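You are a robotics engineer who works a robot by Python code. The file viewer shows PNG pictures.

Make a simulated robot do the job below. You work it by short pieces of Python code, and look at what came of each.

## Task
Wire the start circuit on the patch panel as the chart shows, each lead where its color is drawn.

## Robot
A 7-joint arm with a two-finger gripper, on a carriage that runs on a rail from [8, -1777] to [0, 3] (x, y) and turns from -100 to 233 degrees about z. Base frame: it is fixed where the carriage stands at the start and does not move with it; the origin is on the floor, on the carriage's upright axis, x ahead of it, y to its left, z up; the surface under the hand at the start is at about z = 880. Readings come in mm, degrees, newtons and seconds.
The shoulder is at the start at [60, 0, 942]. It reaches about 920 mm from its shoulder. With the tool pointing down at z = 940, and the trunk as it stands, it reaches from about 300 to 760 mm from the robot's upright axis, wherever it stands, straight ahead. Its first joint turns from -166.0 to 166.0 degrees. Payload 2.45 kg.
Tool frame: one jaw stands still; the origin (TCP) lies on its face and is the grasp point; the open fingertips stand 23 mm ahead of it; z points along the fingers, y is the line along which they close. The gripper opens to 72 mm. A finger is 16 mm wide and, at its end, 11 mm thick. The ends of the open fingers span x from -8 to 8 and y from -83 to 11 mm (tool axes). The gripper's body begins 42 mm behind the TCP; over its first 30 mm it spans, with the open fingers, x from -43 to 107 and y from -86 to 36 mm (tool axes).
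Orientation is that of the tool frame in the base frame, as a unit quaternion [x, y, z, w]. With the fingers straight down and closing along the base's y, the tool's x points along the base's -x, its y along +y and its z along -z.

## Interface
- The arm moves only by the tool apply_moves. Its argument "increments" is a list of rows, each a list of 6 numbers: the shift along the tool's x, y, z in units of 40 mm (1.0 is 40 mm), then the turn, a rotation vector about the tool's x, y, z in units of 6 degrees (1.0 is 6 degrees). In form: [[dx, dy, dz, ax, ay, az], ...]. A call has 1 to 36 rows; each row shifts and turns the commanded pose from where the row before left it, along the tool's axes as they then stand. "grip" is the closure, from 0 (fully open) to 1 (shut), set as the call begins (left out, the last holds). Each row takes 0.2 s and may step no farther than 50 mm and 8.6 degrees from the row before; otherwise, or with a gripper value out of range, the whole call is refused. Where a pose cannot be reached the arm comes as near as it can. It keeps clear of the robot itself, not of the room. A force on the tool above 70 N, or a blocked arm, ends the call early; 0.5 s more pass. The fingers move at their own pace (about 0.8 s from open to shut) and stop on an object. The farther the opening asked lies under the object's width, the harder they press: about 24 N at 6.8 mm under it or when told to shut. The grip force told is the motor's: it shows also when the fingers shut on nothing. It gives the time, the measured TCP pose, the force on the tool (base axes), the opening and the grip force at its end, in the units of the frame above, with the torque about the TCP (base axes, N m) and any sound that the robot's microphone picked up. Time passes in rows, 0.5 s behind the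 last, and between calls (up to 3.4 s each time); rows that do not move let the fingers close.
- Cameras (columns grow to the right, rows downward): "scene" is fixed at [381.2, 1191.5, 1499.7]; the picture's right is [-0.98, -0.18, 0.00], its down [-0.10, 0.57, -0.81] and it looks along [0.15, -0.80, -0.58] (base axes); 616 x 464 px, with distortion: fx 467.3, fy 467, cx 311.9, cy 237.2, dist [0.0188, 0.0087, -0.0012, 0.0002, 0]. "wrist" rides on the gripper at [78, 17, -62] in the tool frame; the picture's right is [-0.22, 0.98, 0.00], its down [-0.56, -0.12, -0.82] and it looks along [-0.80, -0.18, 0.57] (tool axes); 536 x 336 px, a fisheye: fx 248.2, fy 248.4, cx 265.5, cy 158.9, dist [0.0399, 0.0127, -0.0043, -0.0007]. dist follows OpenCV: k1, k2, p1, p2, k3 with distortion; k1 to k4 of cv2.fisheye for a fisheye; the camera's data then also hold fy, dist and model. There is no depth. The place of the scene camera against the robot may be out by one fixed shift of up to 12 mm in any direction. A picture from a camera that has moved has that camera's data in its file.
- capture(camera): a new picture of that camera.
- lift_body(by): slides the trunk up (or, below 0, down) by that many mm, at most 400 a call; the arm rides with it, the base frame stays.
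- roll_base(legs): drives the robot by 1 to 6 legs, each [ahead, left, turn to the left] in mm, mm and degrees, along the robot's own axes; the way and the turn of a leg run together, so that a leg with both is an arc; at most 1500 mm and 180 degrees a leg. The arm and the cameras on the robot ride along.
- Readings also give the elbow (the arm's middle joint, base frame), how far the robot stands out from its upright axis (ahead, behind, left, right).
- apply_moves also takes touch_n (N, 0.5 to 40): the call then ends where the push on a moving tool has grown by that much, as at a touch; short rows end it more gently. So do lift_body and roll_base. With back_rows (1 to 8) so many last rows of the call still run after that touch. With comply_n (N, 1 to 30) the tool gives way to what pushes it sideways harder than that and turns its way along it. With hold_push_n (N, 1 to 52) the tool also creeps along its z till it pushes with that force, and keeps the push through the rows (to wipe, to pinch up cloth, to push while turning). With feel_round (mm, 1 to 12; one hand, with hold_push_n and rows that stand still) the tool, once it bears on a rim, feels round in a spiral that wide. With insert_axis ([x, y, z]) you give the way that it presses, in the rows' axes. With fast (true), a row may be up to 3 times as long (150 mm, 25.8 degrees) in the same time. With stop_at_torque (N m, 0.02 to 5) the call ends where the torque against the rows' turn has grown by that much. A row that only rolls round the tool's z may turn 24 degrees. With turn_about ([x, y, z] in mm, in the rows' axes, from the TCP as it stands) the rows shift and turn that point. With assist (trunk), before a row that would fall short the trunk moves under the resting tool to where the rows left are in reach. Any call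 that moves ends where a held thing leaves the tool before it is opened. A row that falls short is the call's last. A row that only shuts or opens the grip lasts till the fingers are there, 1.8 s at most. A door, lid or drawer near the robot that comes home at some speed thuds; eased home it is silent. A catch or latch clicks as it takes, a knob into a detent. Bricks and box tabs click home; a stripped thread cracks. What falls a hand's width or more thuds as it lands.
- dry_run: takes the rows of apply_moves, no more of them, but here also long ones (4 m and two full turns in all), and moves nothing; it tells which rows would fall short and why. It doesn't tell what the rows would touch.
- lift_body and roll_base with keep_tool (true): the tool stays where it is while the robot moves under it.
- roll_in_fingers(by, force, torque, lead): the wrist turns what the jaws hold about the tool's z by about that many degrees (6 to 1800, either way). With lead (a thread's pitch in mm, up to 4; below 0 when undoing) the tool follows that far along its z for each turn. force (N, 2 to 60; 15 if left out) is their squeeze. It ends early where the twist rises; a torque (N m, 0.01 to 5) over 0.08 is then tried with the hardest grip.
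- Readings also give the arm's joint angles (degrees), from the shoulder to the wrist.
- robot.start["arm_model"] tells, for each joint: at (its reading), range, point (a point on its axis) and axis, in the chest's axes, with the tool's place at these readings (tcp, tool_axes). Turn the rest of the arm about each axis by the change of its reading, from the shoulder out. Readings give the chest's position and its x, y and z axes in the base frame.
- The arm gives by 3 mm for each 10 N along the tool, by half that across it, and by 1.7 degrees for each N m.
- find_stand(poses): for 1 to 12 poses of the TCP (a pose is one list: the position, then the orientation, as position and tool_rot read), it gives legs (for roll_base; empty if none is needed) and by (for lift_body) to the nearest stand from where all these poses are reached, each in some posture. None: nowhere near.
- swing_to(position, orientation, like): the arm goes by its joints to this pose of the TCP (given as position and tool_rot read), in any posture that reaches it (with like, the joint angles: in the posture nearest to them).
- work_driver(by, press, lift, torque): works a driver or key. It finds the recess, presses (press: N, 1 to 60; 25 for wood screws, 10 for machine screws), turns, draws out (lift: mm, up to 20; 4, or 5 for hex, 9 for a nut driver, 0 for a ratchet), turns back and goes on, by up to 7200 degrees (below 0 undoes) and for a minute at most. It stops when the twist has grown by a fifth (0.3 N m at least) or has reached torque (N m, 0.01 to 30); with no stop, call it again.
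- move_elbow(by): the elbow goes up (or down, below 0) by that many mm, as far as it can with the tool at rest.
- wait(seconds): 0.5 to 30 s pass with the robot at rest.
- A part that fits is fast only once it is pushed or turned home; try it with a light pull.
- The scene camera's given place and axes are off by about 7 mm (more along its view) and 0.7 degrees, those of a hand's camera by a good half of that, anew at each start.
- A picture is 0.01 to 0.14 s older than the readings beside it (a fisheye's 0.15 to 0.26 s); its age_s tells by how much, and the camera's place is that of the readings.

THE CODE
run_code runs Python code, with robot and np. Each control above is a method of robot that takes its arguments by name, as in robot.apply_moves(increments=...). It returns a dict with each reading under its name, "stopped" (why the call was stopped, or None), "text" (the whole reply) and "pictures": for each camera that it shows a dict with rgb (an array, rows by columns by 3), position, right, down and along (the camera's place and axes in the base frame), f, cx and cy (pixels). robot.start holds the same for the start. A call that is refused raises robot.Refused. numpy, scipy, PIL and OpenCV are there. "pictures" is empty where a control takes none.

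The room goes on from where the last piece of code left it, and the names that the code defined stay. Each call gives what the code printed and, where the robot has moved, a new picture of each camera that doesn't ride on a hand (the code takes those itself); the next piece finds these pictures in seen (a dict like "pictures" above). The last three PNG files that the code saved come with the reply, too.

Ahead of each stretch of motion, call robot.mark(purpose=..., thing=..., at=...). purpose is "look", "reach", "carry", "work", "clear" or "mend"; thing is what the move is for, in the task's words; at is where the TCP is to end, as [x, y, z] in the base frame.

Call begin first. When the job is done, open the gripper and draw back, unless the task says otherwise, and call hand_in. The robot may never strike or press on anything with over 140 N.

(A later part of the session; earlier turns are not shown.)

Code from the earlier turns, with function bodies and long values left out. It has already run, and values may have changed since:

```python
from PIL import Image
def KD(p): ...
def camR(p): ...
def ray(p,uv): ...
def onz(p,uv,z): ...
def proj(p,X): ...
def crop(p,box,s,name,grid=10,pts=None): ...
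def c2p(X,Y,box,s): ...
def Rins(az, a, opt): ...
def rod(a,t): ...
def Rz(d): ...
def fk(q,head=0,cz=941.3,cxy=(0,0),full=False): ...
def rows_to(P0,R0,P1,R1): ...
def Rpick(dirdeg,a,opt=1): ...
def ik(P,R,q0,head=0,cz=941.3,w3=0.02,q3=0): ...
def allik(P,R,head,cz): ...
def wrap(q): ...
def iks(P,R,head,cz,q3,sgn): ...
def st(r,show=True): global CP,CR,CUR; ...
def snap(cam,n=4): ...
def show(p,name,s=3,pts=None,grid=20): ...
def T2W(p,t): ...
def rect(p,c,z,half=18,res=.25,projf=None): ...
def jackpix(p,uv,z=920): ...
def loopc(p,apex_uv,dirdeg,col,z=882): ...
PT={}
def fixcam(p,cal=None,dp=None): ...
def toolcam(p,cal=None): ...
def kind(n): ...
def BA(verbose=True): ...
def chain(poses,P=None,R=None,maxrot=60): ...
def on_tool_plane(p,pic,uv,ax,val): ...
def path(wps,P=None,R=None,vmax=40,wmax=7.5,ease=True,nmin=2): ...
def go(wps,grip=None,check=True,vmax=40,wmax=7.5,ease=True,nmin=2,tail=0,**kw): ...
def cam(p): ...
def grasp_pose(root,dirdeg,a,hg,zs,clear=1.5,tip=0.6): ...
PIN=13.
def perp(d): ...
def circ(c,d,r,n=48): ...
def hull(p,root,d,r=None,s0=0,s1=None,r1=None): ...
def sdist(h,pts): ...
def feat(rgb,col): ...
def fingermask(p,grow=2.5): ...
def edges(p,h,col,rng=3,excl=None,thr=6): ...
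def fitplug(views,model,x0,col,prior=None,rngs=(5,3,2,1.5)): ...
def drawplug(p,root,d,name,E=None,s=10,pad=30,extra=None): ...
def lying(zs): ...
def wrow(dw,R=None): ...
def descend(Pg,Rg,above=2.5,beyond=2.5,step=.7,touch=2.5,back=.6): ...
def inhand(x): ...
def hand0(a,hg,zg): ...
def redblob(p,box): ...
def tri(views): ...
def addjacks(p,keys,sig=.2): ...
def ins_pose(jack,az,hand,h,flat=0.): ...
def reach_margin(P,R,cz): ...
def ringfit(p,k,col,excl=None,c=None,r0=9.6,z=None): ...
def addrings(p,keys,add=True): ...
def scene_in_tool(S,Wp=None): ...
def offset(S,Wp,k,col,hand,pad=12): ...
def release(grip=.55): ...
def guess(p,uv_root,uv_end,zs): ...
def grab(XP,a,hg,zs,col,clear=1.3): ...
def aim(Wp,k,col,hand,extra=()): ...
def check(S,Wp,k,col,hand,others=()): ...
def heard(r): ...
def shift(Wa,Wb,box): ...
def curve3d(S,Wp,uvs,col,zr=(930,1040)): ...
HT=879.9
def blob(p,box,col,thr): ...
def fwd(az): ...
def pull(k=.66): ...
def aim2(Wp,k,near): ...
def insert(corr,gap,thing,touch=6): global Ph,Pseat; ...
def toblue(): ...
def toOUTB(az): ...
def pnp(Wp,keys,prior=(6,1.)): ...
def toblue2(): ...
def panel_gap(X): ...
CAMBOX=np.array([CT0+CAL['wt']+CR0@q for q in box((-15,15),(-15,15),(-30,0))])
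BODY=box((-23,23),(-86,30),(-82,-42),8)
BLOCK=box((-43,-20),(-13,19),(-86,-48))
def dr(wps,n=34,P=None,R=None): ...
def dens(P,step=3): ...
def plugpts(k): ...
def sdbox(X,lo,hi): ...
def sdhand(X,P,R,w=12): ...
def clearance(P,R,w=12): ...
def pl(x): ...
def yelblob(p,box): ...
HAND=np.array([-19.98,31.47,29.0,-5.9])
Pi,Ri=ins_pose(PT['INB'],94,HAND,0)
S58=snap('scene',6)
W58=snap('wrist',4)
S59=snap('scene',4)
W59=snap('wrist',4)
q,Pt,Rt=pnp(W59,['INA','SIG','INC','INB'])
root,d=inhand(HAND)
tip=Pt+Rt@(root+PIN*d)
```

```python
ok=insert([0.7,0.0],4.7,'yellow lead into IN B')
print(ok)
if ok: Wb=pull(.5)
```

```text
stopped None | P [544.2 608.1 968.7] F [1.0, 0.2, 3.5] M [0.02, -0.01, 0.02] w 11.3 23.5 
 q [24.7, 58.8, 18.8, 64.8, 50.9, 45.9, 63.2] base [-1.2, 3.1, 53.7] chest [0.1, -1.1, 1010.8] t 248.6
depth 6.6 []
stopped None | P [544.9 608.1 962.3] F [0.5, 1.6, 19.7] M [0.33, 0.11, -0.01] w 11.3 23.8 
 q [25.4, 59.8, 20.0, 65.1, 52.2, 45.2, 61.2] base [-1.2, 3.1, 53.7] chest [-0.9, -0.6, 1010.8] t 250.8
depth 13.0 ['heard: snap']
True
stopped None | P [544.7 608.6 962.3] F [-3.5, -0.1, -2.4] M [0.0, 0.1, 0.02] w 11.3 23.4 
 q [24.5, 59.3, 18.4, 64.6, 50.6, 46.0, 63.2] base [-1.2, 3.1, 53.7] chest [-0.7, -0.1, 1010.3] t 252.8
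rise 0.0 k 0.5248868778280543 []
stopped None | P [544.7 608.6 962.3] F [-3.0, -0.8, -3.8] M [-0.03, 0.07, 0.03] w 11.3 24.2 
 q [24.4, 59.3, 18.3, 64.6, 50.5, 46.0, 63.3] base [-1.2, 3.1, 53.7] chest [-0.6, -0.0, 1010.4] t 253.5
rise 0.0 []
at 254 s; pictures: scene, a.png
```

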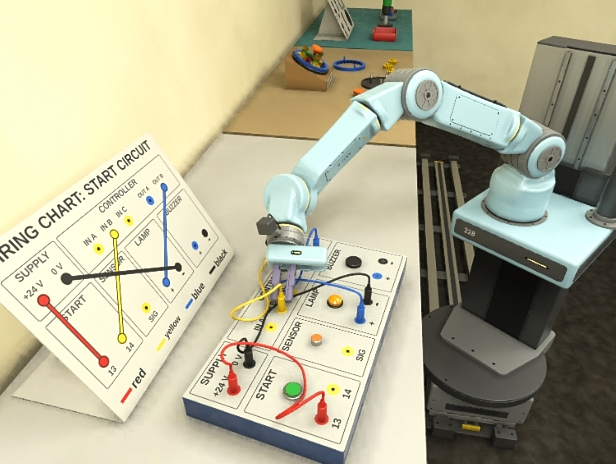

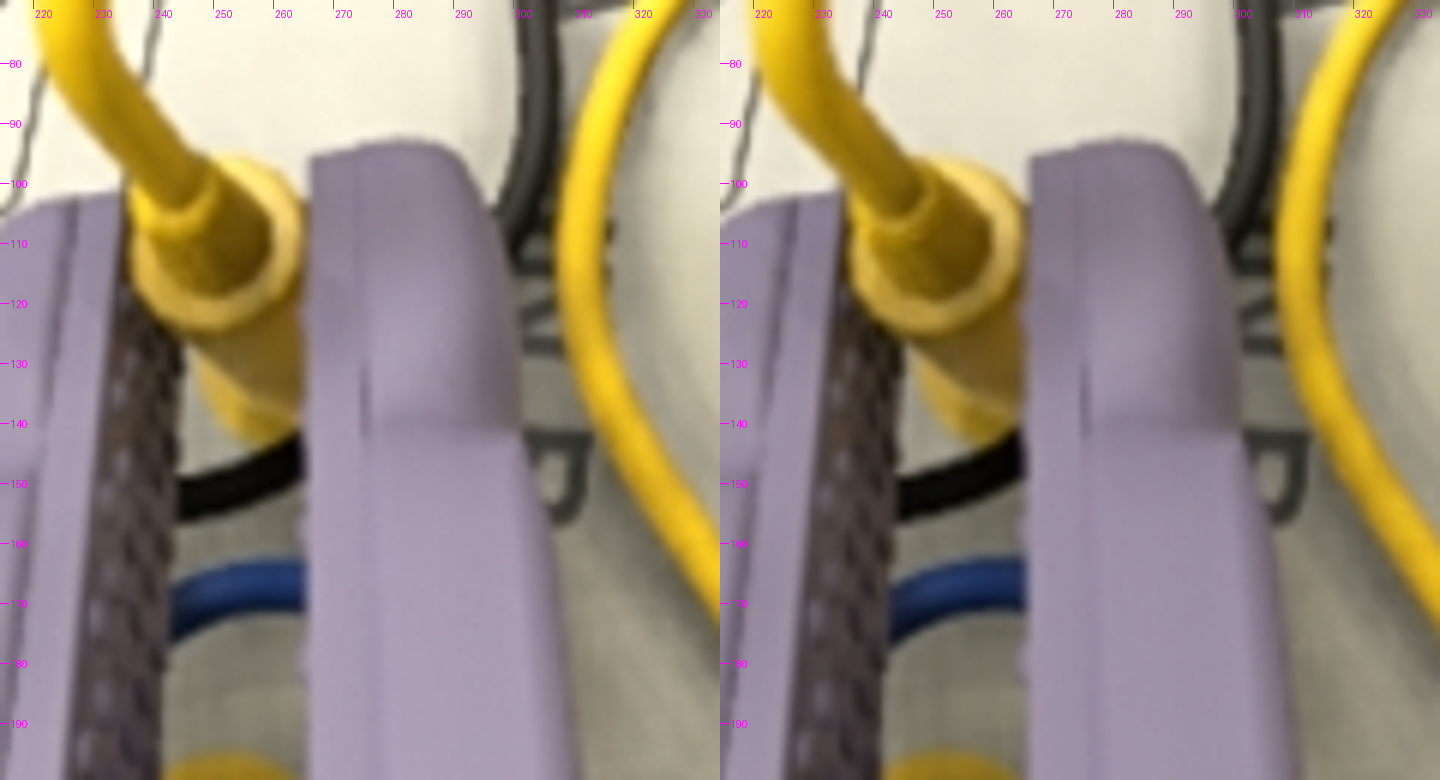

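```python
r=release(.66)
robot.mark(purpose='clear',thing='yellow lead',at=[float(v) for v in CP-CR[:,2]*34+[0,0,60]])
w1=(CP-CR[:,2]*26+[0,0,14],CR); w2=(CP-CR[:,2]*45+[4,0,70],Rins(95,32,1))
r=go([w1,w2,(np.array([575,510,1085.]),Rins(98,50,1)),(np.array([612,455,1030.]),Rins(100,70,1))],vmax=24,wmax=6)
S60=snap('scene',2); W60=snap('wrist',2); crop(S60,(200,180,400,370),6,'a.png'); show(W60,'b.png',3)
```

```text
stopped None | P [ 612.4  454.3 1031.7] F [0.3, 0.4, -1.3] M [0.01, -0.01, -0.01] w 24.3 0.1 
 q [20.5, 55.1, -7.6, 43.8, -0.4, 90.0, 77.1] base [-1.2, 3.1, 53.7] chest [-0.6, -0.0, 1010.4] t 257.8
 rows 13 err [ 0.4 -0.7  1.7] [ 0.3  -0.24 -0.08]
at 258 s; pictures: scene, a.png, b.png
```

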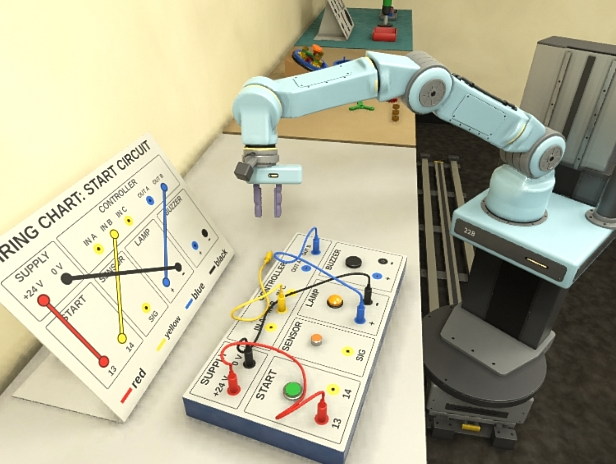

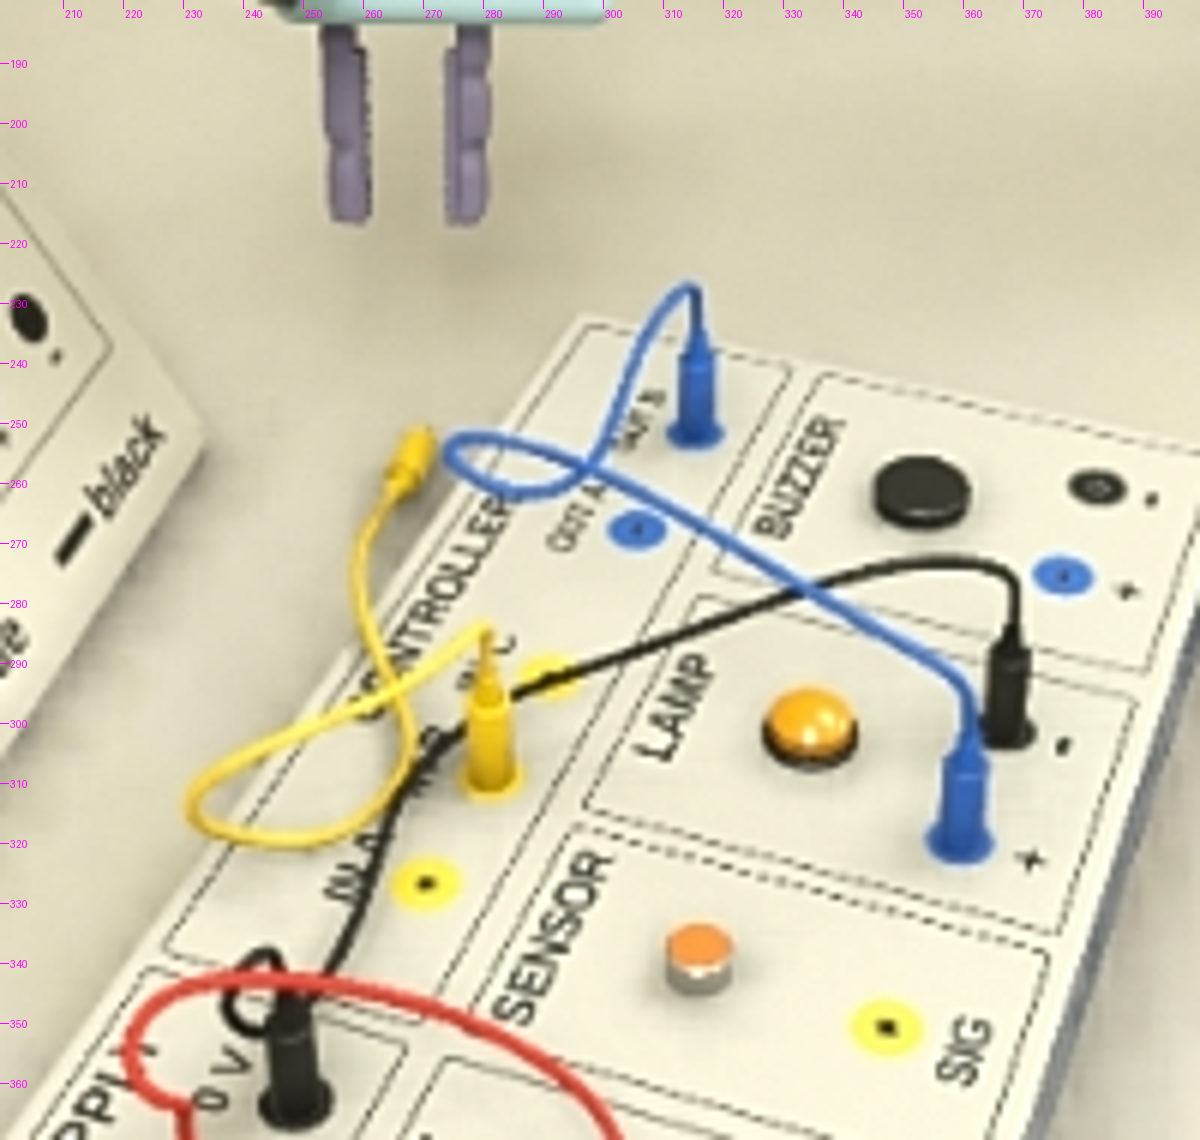

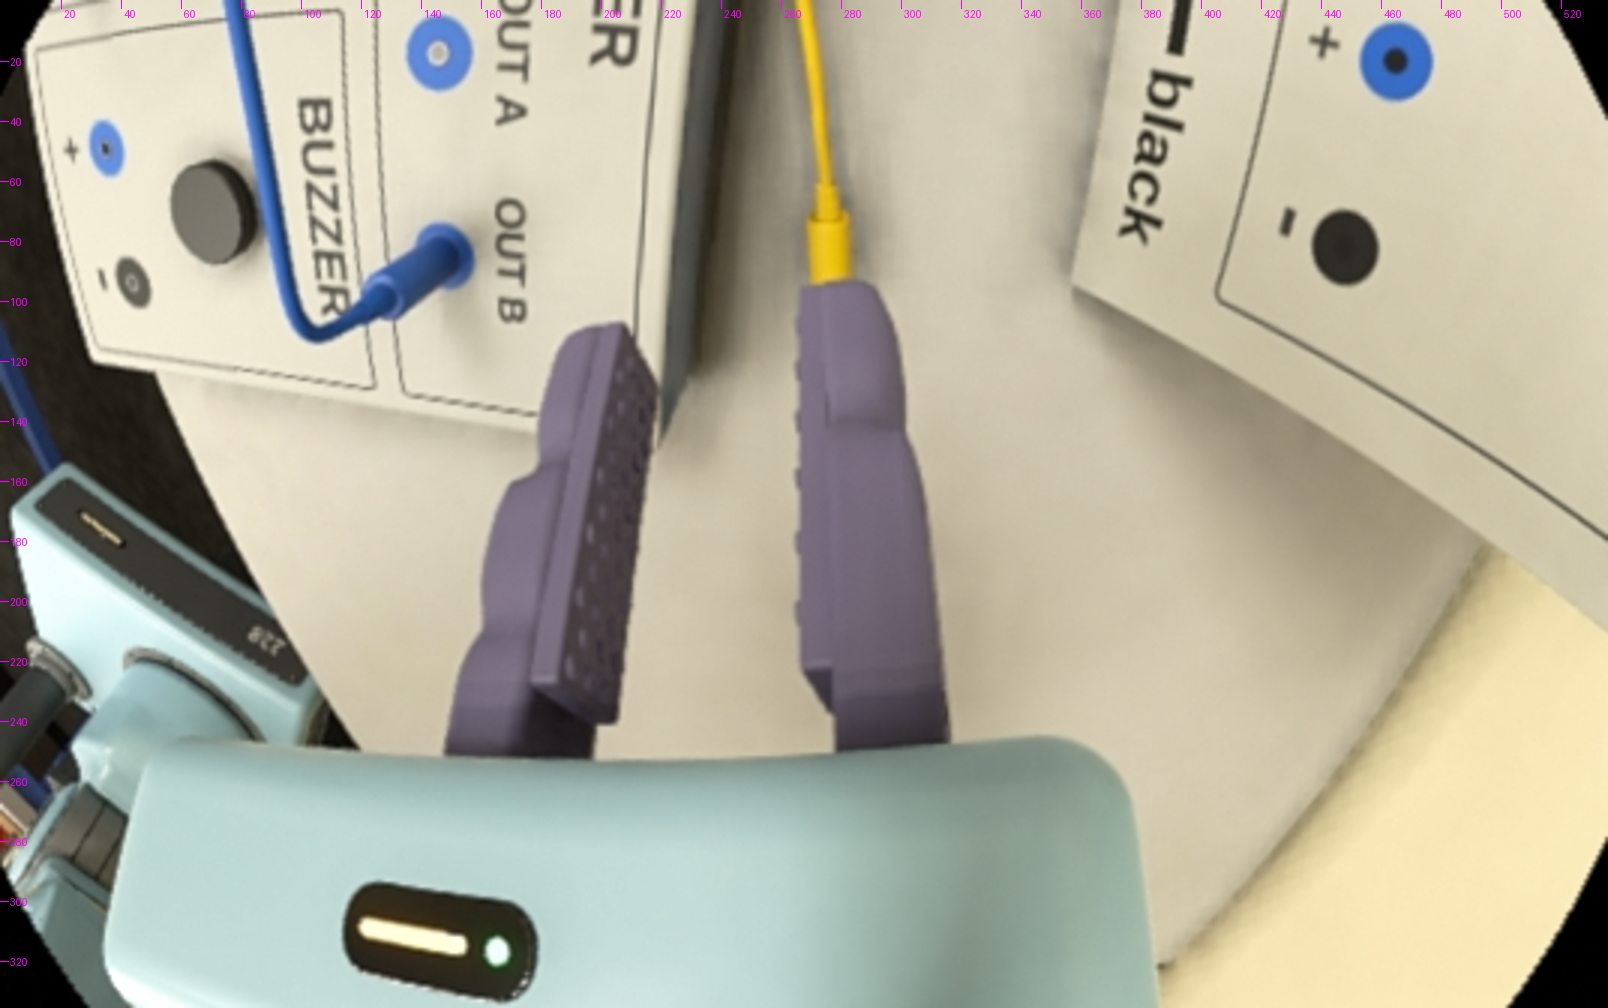

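```python
S60=snap('scene',6); W60=snap('wrist',4)
print(onz(cam(S60),(269,252),HT+6),onz(cam(S60),(266.5,259),HT+8),onz(cam(W60),(276,73),HT+8))
XL,E=fitplug([(cam(W60),fingermask(W60)),(cam(S60),None)],pl,[611,420,886,-90,5],'yel',prior=[8,8,3,20,10])
a=drawplug(cam(W60),*pl(XL),None,E[0]); b=drawplug(cam(S60),*pl(XL),None,E[1],pad=8)
im=Image.new('RGB',(1600,800)); im.paste(a.resize((800,800)),(0,0)); im.paste(b.resize((800,800)),(800,0)); im.save('a.png')
XP,E=fitplug([(cam(W60),fingermask(W60)),(cam(S60),None)],lying(HT),[XL[0],XL[1],XL[3]],'yel')
box=(200,180,400,370)
curve3d(S60,W60,[c2p(*p,box,6) for p in [(385,505),(368,535),(358,570),(362,610)]],'yel',zr=(882,980))
```

```text
[613.38 415.82 885.9 ] [611.85 443.16 887.9 ] [610.36 444.79 887.9 ]
fit [610.97 417.22 881.79 -88.09  18.4 ] r 6.16 sd [0.25 0.49 0.65 0.72 1.92 0.07] n [44, 29] rms px 0.37
fit [610.94 413.41 -88.19] r 6.28 sd [0.34 0.17 0.88 0.08] n [44, 24] rms px 0.36
[264. 264.] [[609.0, 475.0, 901.0]]
[261. 269.] [[607.0, 503.0, 910.0]]
[259. 274.] []
[260. 281.] []
at 258 s; pictures: a.png
```

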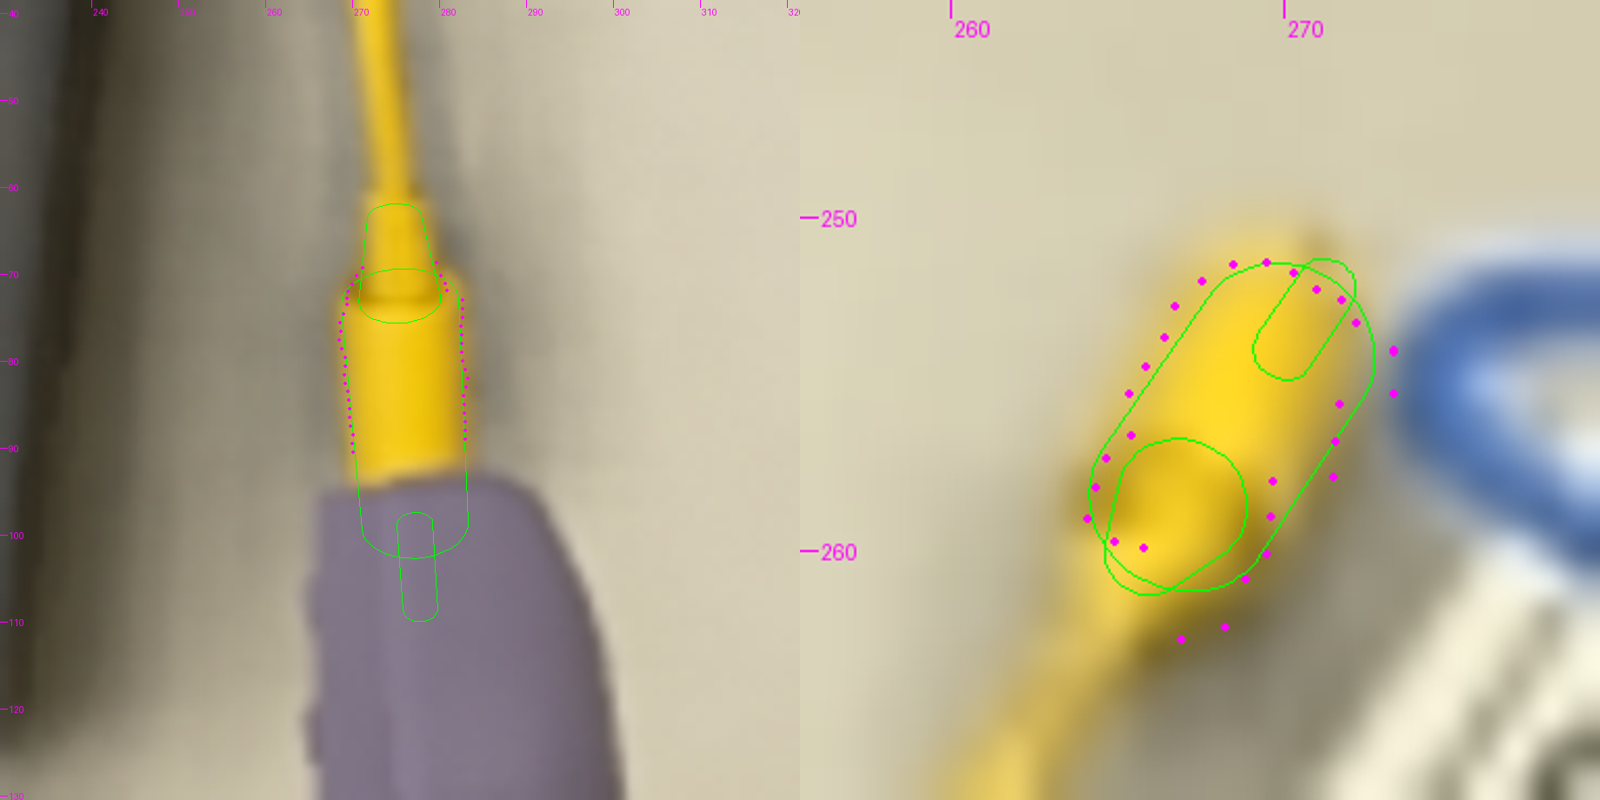

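```python
def tilted(x): return pl([x[0],x[1],HT+6*np.cos(np.radians(x[3])),x[2],x[3]])
XT,E=fitplug([(cam(W60),fingermask(W60)),(cam(S60),None)],tilted,[611,415,-88,10],'yel',prior=[8,8,10,6])
drawplug(cam(W60),*tilted(XT),'a.png',E[0])
FING=np.array([[x,y,z] for x in(-8,8) for y in(-24.5-14,14) for z in np.linspace(-42,23,8)])
for a in (3,7,11):
    Pg,Rg,zg=grasp_pose(XT,XT[2],a,22.5,HT); root,d=tilted(XT); rt=Rg.T@(root-Pg); dt=Rg.T@d; H=[rt[0],rt[2],np.degrees(np.arctan2(dt[2],-dt[0])),-5.8]
    print(a,Pg,'reach',reach_margin(Pg,Rg,1011),{n:round(float(panel_gap(Pg+X@Rg.T).min())) for n,X in dict(cam=CAMBOX,body=BODY,block=BLOCK,fing=FING).items()},clearance(Pg,Rg,24),np.array(H))
    for az in (35,45):
        Pi,Ri=ins_pose(PT['14'],az,H,0); print('    14',az,Pi,'reach',round(reach_margin(Pi,Ri,1011)),{n:round(float(panel_gap(Pi+X@Ri.T).min())) for n,X in dict(body=BODY,block=BLOCK,fing=FING).items()},clearance(Pi,Ri,24))
        if a==7:
            print('       ',dr([(Pg+[0,0,25],Rg),(Pg,Rg),(Pg+[0,-5,60],Rg),(np.array([590,480,1080.]),Rins(88,65,1)),(np.array([520,600,1150.]),Rins(68,35,1)),(Pi-50*fwd(az-10)+[0,0,120],Ri),(Pi+[0,0,20],Ri),(Pi-[0,0,12],Ri)],36))
```

```text
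fit [610.58 417.49 -89.31   8.7 ] r 6.06 sd [0.27 0.33 0.8  1.65 0.07] n [44, 29] rms px 0.4
3 [617.79 441.02 903.89] reach 22.553084921714458 {'cam': 37, 'body': 15, 'block': 46, 'fing': 10} {'blu': ('body', 5), 'OUTB': ('body', 20)} [-22.47  19.26  11.7   -5.8 ]
    14 35 [419.37 759.87 955.74] reach 79 {'body': 12, 'block': 0, 'fing': 13} {'red': ('fing', 28), '13': ('fing', 20), 'START': ('fing', 27)}
    14 45 [421.75 758.61 955.74] reach 94 {'body': 12, 'block': 0, 'fing': 13} {'red': ('fing', 27), '13': ('fing', 25), 'START': ('fing', 24)}
7 [617.78 442.34 904.3 ] reach 14.786775479521793 {'cam': 35, 'body': 13, 'block': 46, 'fing': 9} {'blu': ('body', 0), 'OUTB': ('body', 20)} [-22.32  21.35  15.7   -5.8 ]
    14 35 [419.2  759.75 957.1 ] reach 77 {'body': 16, 'block': 0, 'fing': 13} {'red': ('fing', 28), '13': ('fing', 20), 'START': ('fing', 28)}
        (24, 'every row is in reach')
    14 45 [421.6  758.46 957.1 ] reach 91 {'body': 16, 'block': 0, 'fing': 13} {'red': ('fing', 27), '13': ('fing', 25), 'START': ('fing', 25)}
        (23, 'every row is in reach')
11 [617.76 443.71 904.6 ] reach 6.96267582339533 {'cam': 33, 'body': 12, 'block': 46, 'fing': 9} {'blu': ('body', -4), 'OUTB': ('body', 20)} [-22.07  23.41  19.7   -5.8 ]
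    14 35 [419.12 759.7  958.51] reach 74 {'body': 21, 'block': 4, 'fing': 13} {'red': ('fing', 28), '13': ('fing', 20), 'START': ('fing', 28)}
    14 45 [421.53 758.4  958.51] reach 88 {'body': 21, 'block': 4, 'fing': 13} {'red': ('fing', 27), '13': ('fing', 25), 'START': ('fing', 25)}
at 258 s; pictures: scene, a.png
```

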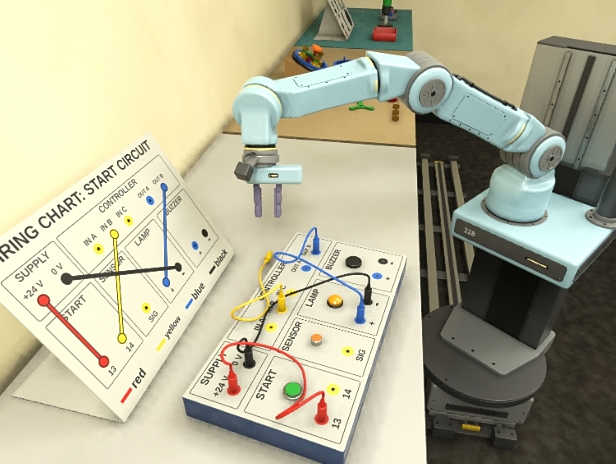

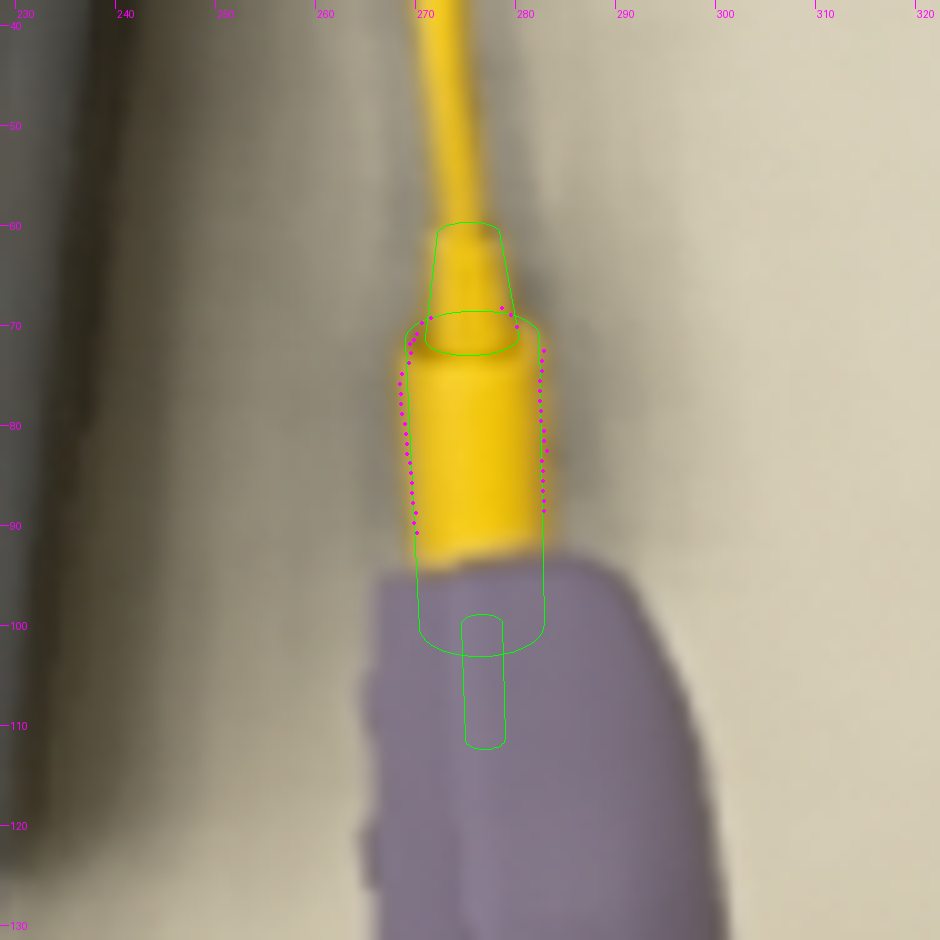

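```python
BLK3=np.array([[x,y,z] for x in np.linspace(-43,-20,6) for y in np.linspace(-13,19,9) for z in np.linspace(-86,-48,12)])
for a in (12,15,18,21):
    H=[-22.3,15.3+23*np.sin(np.radians(a)),a,-5.8]
    print(a,[(az,round(reach_margin(*ins_pose(PT['14'],az,H,0),1011)),round(float(panel_gap(ins_pose(PT['14'],az,H,0)[0]+BLK3@ins_pose(PT['14'],az,H,0)[1].T).min()),1)) for az in (5,10,15,20,25,30,35)])
Pg,Rg,zg=grasp_pose(XT,XT[2]+2,9,22.5,HT); H=[-22.3,22.3,18,-5.8]
for az in (15,22):
    Pi,Ri=ins_pose(PT['14'],az,H,0)
    print(az,clearance(Pi,Ri,24),dr([(Pg+[0,0,25],Rg),(Pg-[0,0,4],Rg),(Pg+[0,-5,60],Rg),(np.array([590,480,1080.]),Rins(85,65,1)),(np.array([510,600,1150.]),Rins(58,35,1)),(Pi-40*fwd(az)+[0,0,120],Ri),(Pi+[0,0,20],Ri),(Pi-[0,0,12],Ri)],36))
```

```text
12 [(5, 4, 19.5), (10, 19, 15.6), (15, 33, 11.4), (20, 47, 6.9), (25, 59, 2.0), (30, 70, 0.0), (35, 80, 0.0)]
15 [(5, 3, 21.2), (10, 18, 17.5), (15, 32, 13.1), (20, 45, 8.4), (25, 58, 3.8), (30, 68, 0.0), (35, 78, 0.0)]
18 [(5, 2, 23.0), (10, 17, 19.2), (15, 31, 15.1), (20, 44, 10.3), (25, 55, 5.2), (30, 66, 2.1), (35, 75, 2.1)]
21 [(5, 0, 25.1), (10, 15, 21.2), (15, 28, 17.0), (20, 41, 12.5), (25, 53, 8.4), (30, 63, 6.3), (35, 72, 6.3)]
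15 {'red': ('fing', 22), '13': ('fing', 12)} (25, 'would fall short: row 21, 22, 23, 25 (row 21: joint 7 at its end (1 is at the shoulder); short by 38.0 mm and 7.0 degrees; another posture of the arm reaches the last pos')
22 {'red': ('fing', 23), '13': ('fing', 14)} (25, 'would fall short: row 21, 22, 23, 25 (row 21: joint 7 at its end (1 is at the shoulder); short by 18.0 mm and 3.0 degrees; another posture of the arm reaches the last pos')
at 258 s; pictures: scene
```

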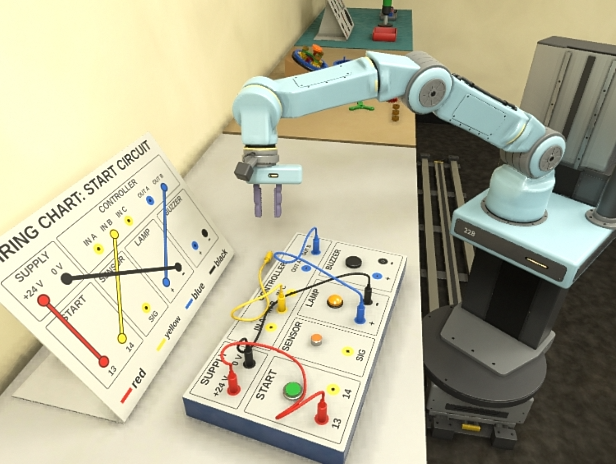

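```python
Pi,Ri=ins_pose(PT['14'],20,H,0)
for m in ([(np.array([590,470,1060.]),Rins(75,80,1)),(np.array([500,590,1120.]),Rins(35,58,1))],
          [(np.array([585,470,1060.]),Rins(70,80,1)),(np.array([490,590,1120.]),Rins(25,55,1))],
          [(np.array([590,480,1080.]),Rins(85,60,1)),(np.array([500,600,1130.]),Rins(58,15,1))],
          [(np.array([590,480,1080.]),Rins(80,70,1)),(np.array([500,600,1130.]),Rins(40,48,1))]):
    print(dr([(Pg+[0,0,25],Rg),(Pg-[0,0,4],Rg),(Pg+[0,-5,60],Rg)]+m+[(Pi-40*fwd(20)+[0,0,120],Rins(20,24,1)),(Pi+[0,0,20],Ri),(Pi-[0,0,14],Ri)],36))
for sgn in (1,-1):
    for q3 in (-60,-30,0,30,60):
        q,e=iks(Pi,Ri,53.7,1011,q3,sgn)
        if q is not None: print('   ',sgn,q3,q.round())
```

```text
(24, 'would fall short: row 20, 21, 22, 23 (row 20: joint 3, 7 at its end (1 is at the shoulder); short by 26.0 mm and 5.0 degrees; another posture of the arm reaches the last ')
(25, 'would fall short: row 21, 22, 23 (row 21: joint 3, 7 at its end (1 is at the shoulder); short by 33.0 mm and 5.0 degrees; another posture of the arm reaches the last pose')
(27, 'every row is in reach')
(24, 'would fall short: row 20, 21, 22, 23 (row 20: joint 3, 7 at its end (1 is at the shoulder); short by 19.0 mm and 3.0 degrees; another posture of the arm reaches the last ')
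    1 -60 [ -38.   78.  -60.   52.  -25.   30. -101.]
    1 -30 [-29.  70. -30.  52. -74.  41. -82.]
    1 0 [ -18.   67.    0.   52. -106.   56.  -82.]
    1 30 [  -7.   70.   30.   52. -134.   72.  -91.]
    1 60 [   2.   78.   60.   52. -162.   87. -105.]
    -1 -60 [-38.  78. -60.  52. 170. -30.  94.]
    -1 -30 [-29.  70. -30.  52. 127. -41. 119.]
    -1 0 [-18.  67.   0.  52. 104. -56. 128.]
    -1 30 [ -7.  70.  30.  52.  86. -72. 129.]
    -1 60 [  2.  78.  60.  52.  69. -87. 126.]
at 258 s; pictures: scene
```

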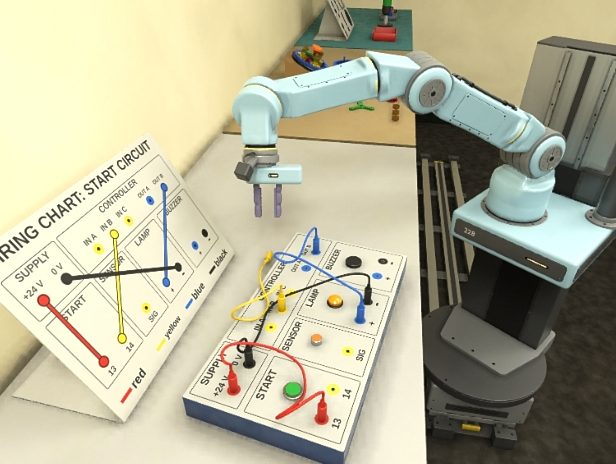

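```python
A_=9
Pg,Rg,zg=grasp_pose(XT,XT[2]+1,A_,22.5,HT)
robot.mark(purpose='reach',thing='yellow lead, second plug',at=[float(v) for v in Pg])
r=go([(Pg+[0,0,65],Rins(94,92,1)),(Pg+[0,0,26],Rg)],vmax=22,wmax=6)
S61=snap('scene',4); W61=snap('wrist',4)
XT2,E=fitplug([(cam(W61),fingermask(W61))],tilted,XT,'yel',prior=[5,5,5,4],rngs=(8,5,3,2,1.5))
drawplug(cam(W61),*tilted(XT2),'a.png',E[0]); show(W61,'b.png',2); crop(S61,(220,170,340,290),8,'c.png')
```

```text
stopped None | P [617.2 443.9 926.9] F [-0.4, 0.1, 0.0] M [0.0, -0.01, -0.01] w 24.3 0.0 
 q [12.4, 70.1, -22.1, 29.6, -19.8, 104.7, 86.2] base [-1.2, 3.1, 53.7] chest [-0.7, -0.2, 1010.4] t 259.7
 rows 7 err [-0.12  0.76 -3.57] [0.16 0.22 0.08]
fit [610.25 418.77 -88.83  13.58] r 5.98 sd [0.11 0.2  0.36 0.47 0.03] n [81] rms px 0.32
at 260 s; pictures: scene, a.png, b.png, c.png
```

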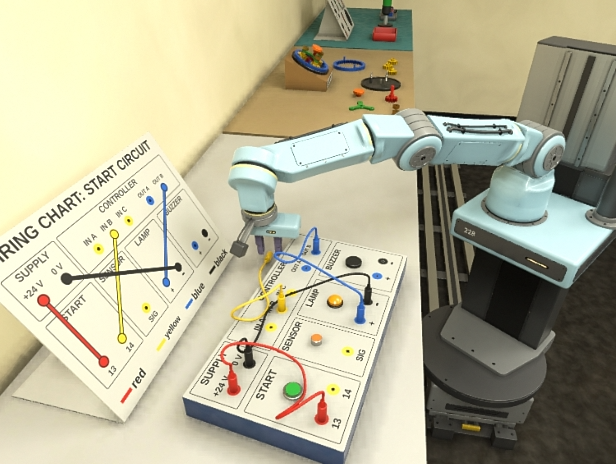

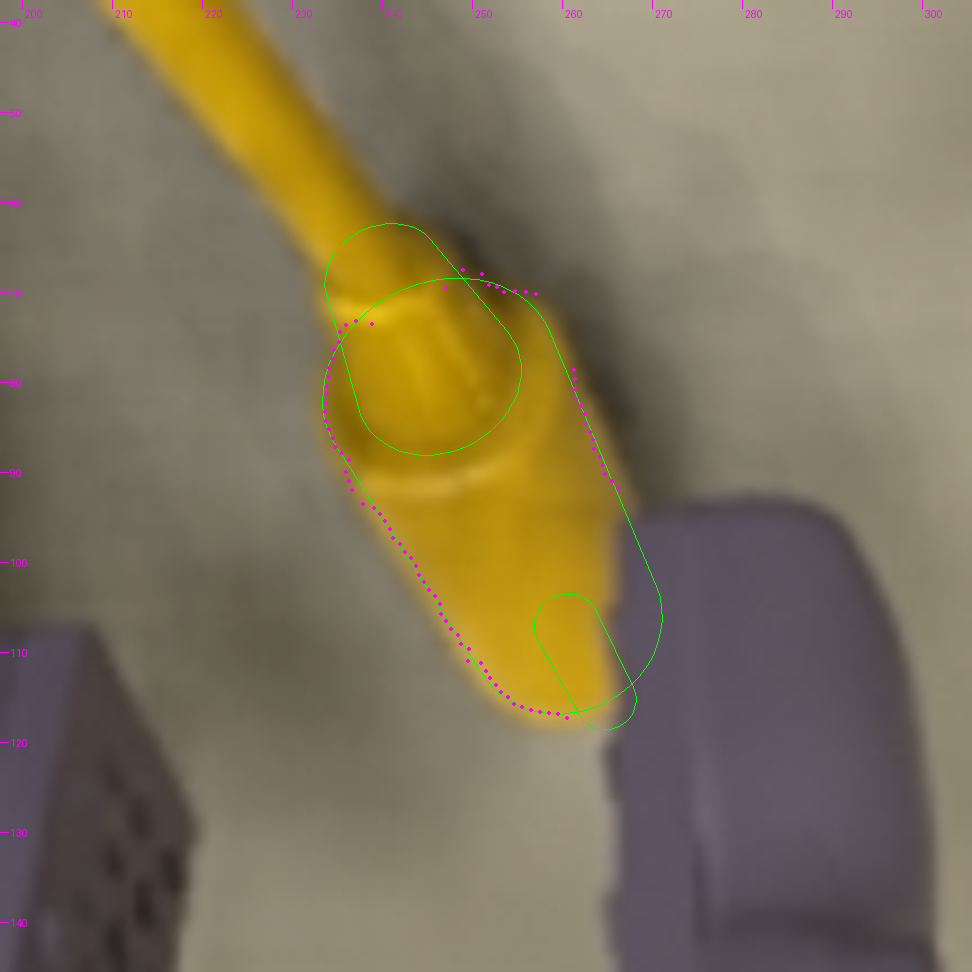

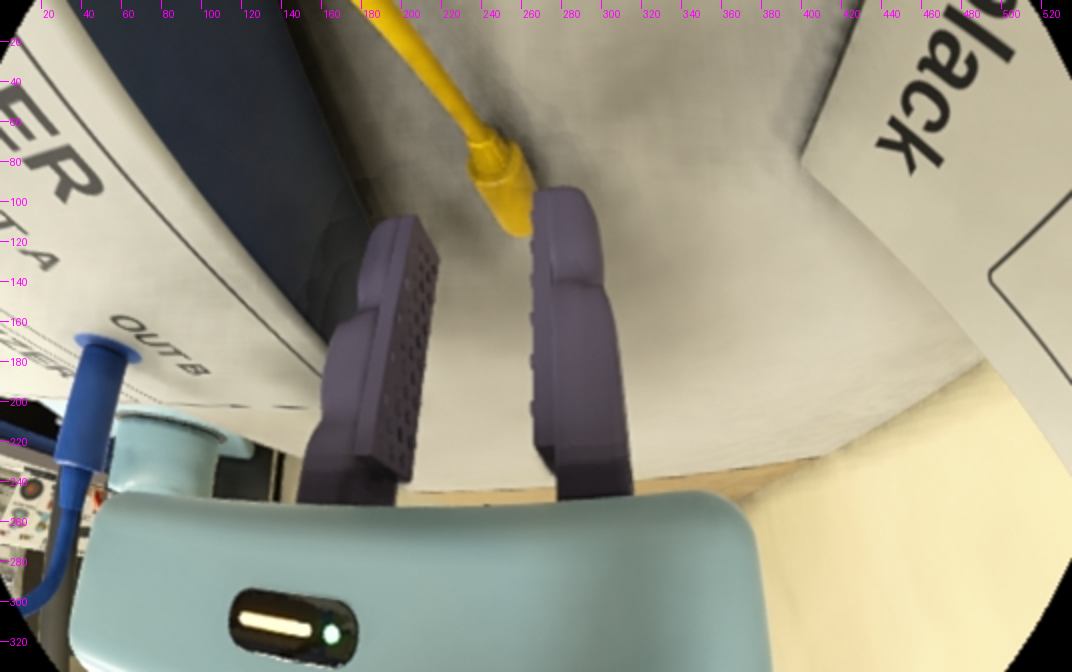

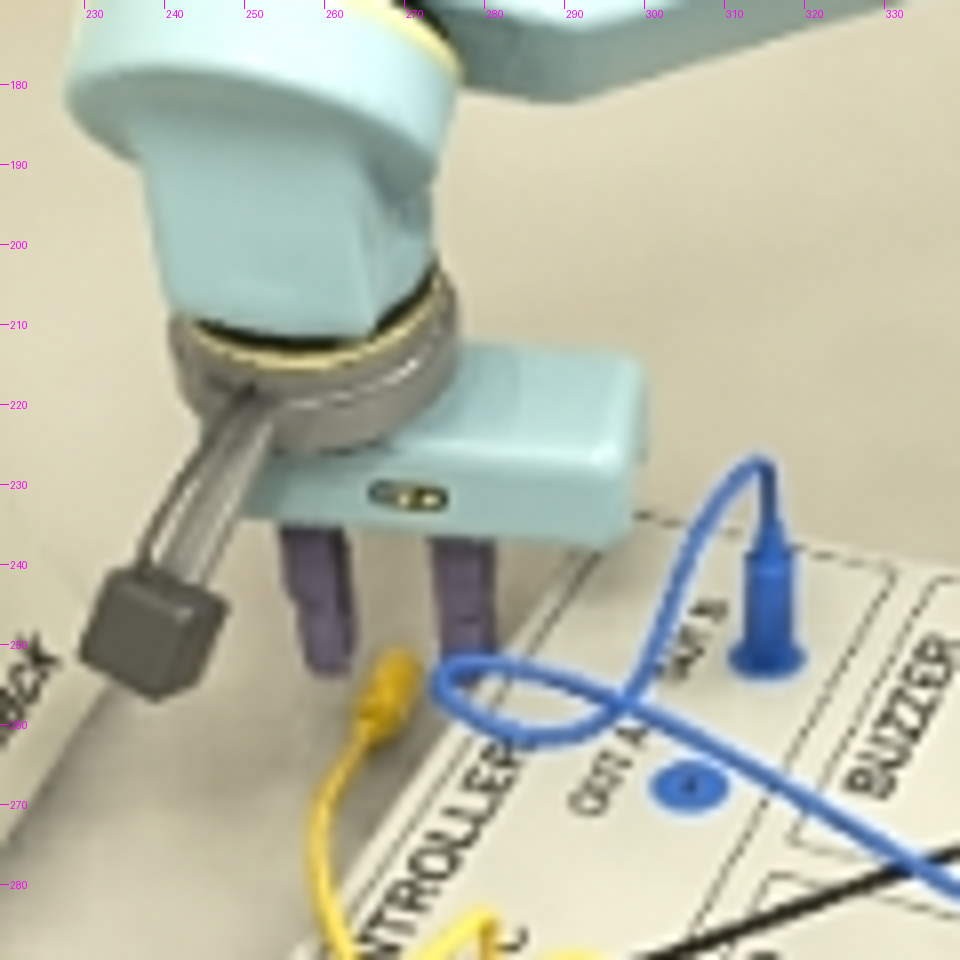

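```python
XT2=np.array([610.25,418.4,-88.8,12.8]); A_=8
Pg,Rg,zg=grasp_pose(XT2,XT2[2],A_,21.8,HT,clear=1.8); print(Pg,reach_margin(Pg,Rg,1011))
r=descend(Pg,Rg,beyond=3.5)
if r['stopped'] and abs(CP[2]-Pg[2])<3.5:
    W62a=snap('wrist',2)
    st(robot.apply_moves(increments=[wrow([0,0,.5]),[0.]*6,[0.]*6],grip=1.0))
    W62=snap('wrist',4); S62=snap('scene',4)
    root,d=tilted(XT2); rt=Rg.T@(root-Pg); dt=Rg.T@d; H=[rt[0],rt[2],np.degrees(np.arctan2(dt[2],-dt[0])),-5.8]; print('planned',np.array(H))
    HAND,E=fitplug([(toolcam(W62),fingermask(W62,1.5))],inhand,H,'yel',prior=[1,1,2,.3]); drawplug(toolcam(W62),*inhand(HAND),'a.png',E[0])
    crop(S62,(220,190,340,310),8,'c.png')
```

```text
[617.54 442.96 904.39] 13.043002520439359
stopped stopped in row 12: the force on the tool changed by as much as was asked; the commanded pose now lies on the row's line, as far along as the tool got | P [616.7 444.3 903.7] F [-0.7, 0.2, 0.6] M [-0.03, 0.04, 0.02] w 24.3 0.0 
 q [11.9, 69.6, -21.3, 34.9, -16.9, 97.6, 89.7] base [-1.2, 3.1, 53.7] chest [-0.6, -0.1, 1010.4] t 262.8
  rel [-0.84  1.34 -0.69]
stopped None | P [616.7 444.3 903.7] F [0.2, -1.0, -0.2] M [-0.02, 0.05, -0.01] w 11.7 24.2 
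 q [11.9, 69.6, -21.3, 34.9, -16.8, 97.6, 89.7] base [-1.2, 3.1, 53.7] chest [-0.6, -0.1, 1010.4] t 264.1
planned [-21.57  21.85  20.8   -5.8 ]
fit [-20.89  21.73  19.89  -5.96] r 6.39 sd [0.72 0.64 0.65 0.22 0.12] n [33] rms px 0.32
at 264 s; pictures: scene, a.png, c.png
```

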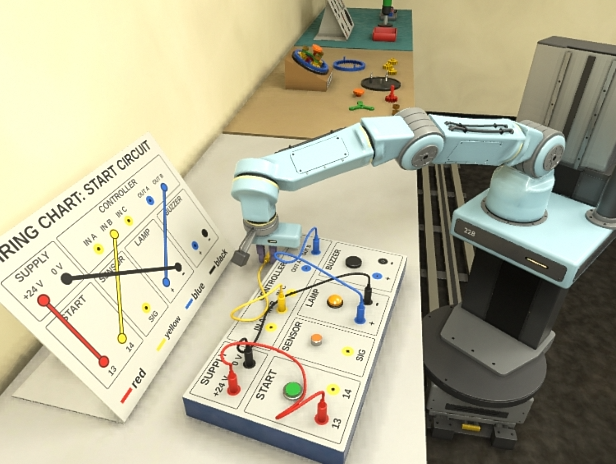

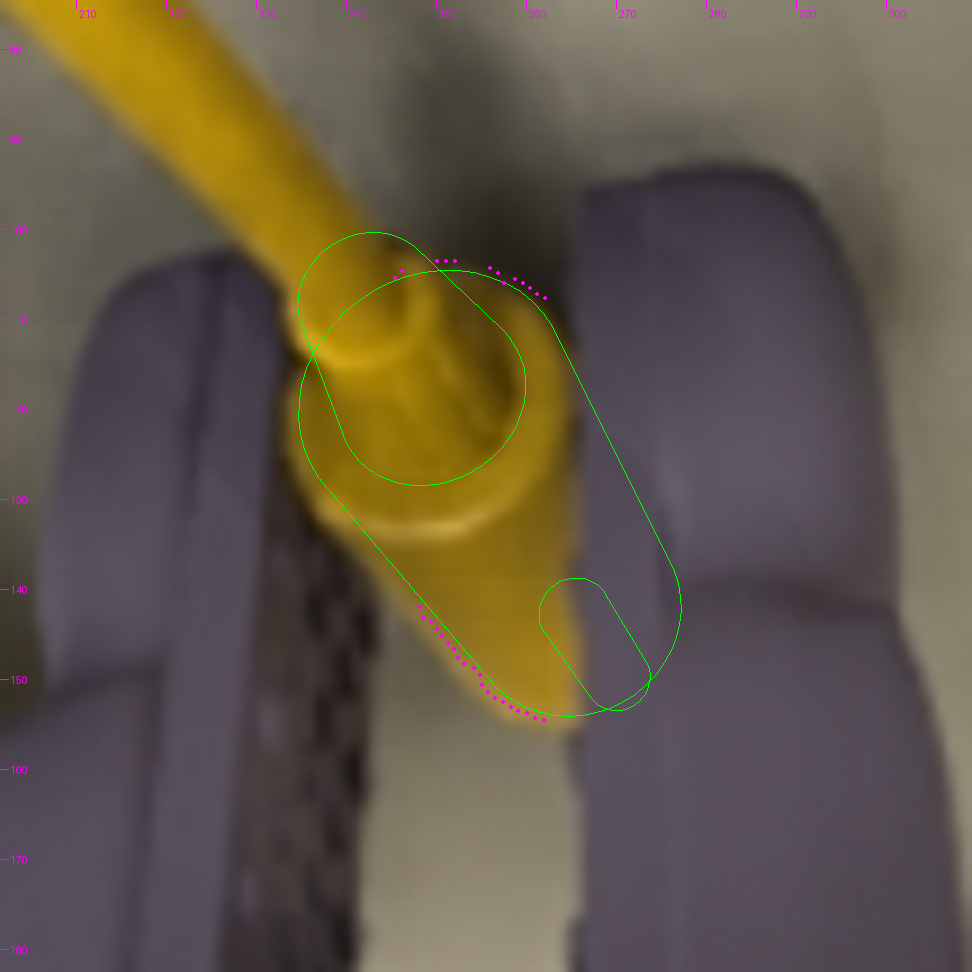

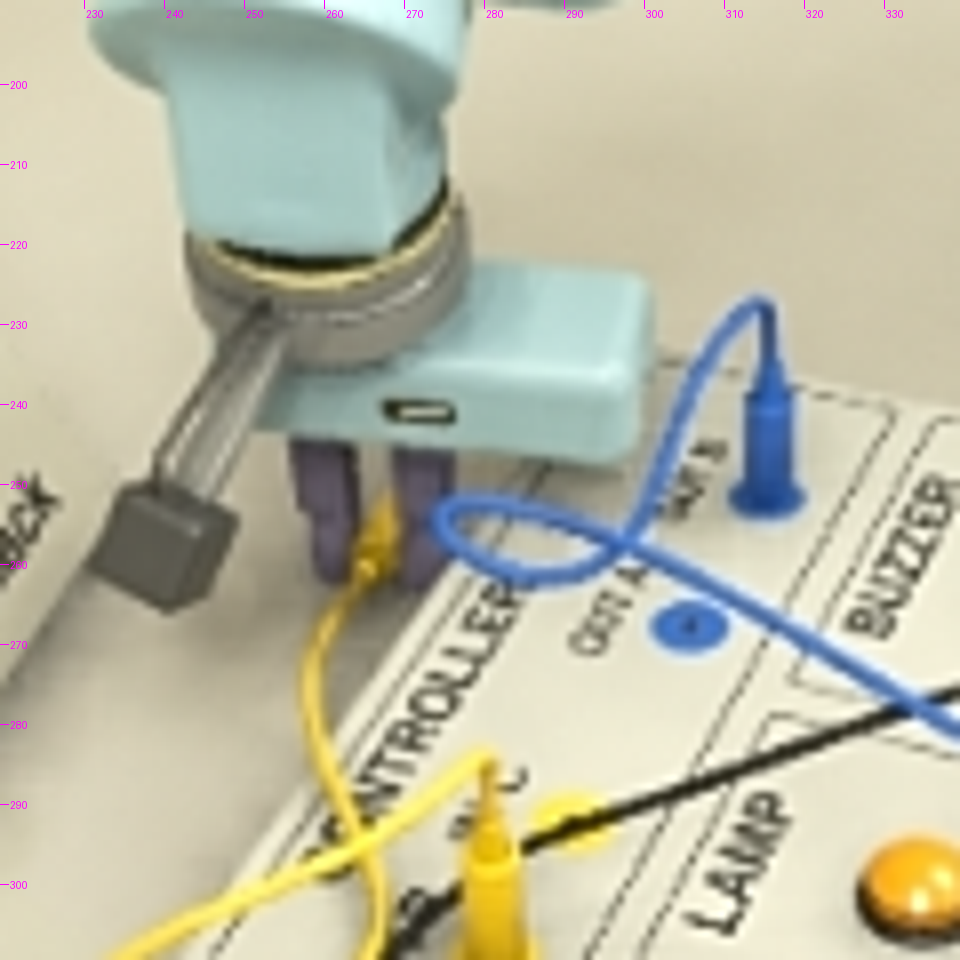

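```python
HAND0=HAND.copy()
Pi,Ri=ins_pose(PT['14'],21,HAND,0); print(Pi,clearance(Pi,Ri,24),panel_gap(Pi+BLK3@Ri.T).min())
print([onz(cam(S62),(275,255),z).round() for z in (1000,1020,1040)])
Lk=Pi-42*fwd(0)+[0,0,62]
cands={}
for nm,m in dict(
 a=[(np.array([600,470,1050.]),Rins(88,68,1)),(np.array([560,570,1105.]),Rins(75,25,1)),(np.array([470,680,1105.]),Rins(50,12,1))],
 b=[(np.array([600,470,1050.]),Rins(88,65,1)),(np.array([560,570,1105.]),Rins(72,20,1)),(np.array([470,680,1110.]),Rins(45,8,1))],
 c=[(np.array([600,470,1050.]),Rins(86,70,1)),(np.array([555,570,1105.]),Rins(68,32,1)),(np.array([465,680,1100.]),Rins(45,18,1))],
 d=[(np.array([600,470,1050.]),Rins(88,68,1)),(np.array([560,570,1105.]),Rins(78,28,1)),(np.array([470,680,1105.]),Rins(55,16,1))]).items():
    w=[(CP+[-1,-3,55],Rins(91,94,1))]+m+[(np.array([392,745,1075.]),Rins(28,17,1)),(Lk,Rins(22,HAND[2],1))]; cands[nm]=w
    print(nm,dr(w+[(Pi+[0,0,20],Ri),(Pi-[0,0,14],Ri)],36))
    rows,poses=path(w,vmax=24,wmax=6); print('   ',[clearance(P,R) for P,R in poses[2:] if clearance(P,R)])
```

```text
[417.45 762.48 956.87] {'red': ('fing', 24), '13': ('fing', 13), 'START': ('fing', 29)} 9.221344442964542
[array([ 559.,  568., 1000.]), array([ 552.,  594., 1020.]), array([ 545.,  619., 1040.])]
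a (21, 'every row is in reach')
    [{'blu': ('body', 14)}]
b (21, 'every row is in reach')
    [{'blu': ('body', 14)}]
c (20, 'every row is in reach')
    [{'blu': ('body', 14)}]
d (21, 'every row is in reach')
    [{'blu': ('body', 13)}]
at 264 s; pictures: scene
```

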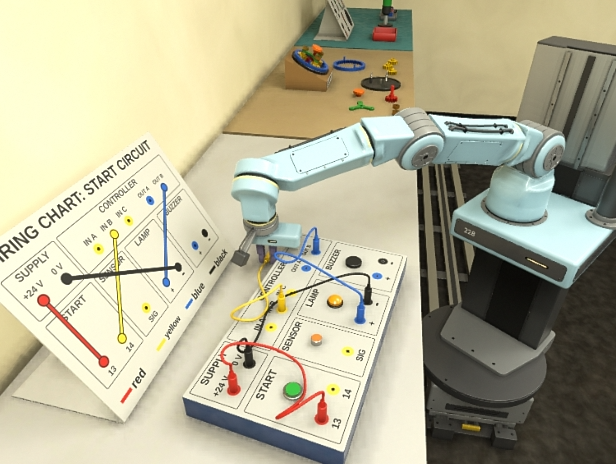

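```python
robot.mark(purpose='carry',thing='yellow lead to jack 14',at=[float(v) for v in Pi])
w=cands['b']
r=go(w[:3]+[(np.array([510,635,1110.]),Rins(58,12,1))],vmax=24,wmax=6)
S63=snap('scene',2); W63=snap('wrist',2); crop(S63,(200,180,400,400),5,'a.png'); show(W63,'b.png',2)
```

```text
stopped None | P [ 511.5  632.7 1111.3] F [-1.2, 0.8, 0.2] M [-0.03, 0.0, 0.02] w 11.7 24.0 
 q [5.7, 39.6, 1.3, 84.6, 149.9, 27.5, 11.7] base [-1.2, 3.1, 53.7] chest [-0.5, -0.3, 1009.8] t 268.9
 rows 21 err [ 1.5 -2.3  1.3] [0.19 0.01 0.37]
at 269 s; pictures: scene, a.png, b.png
```

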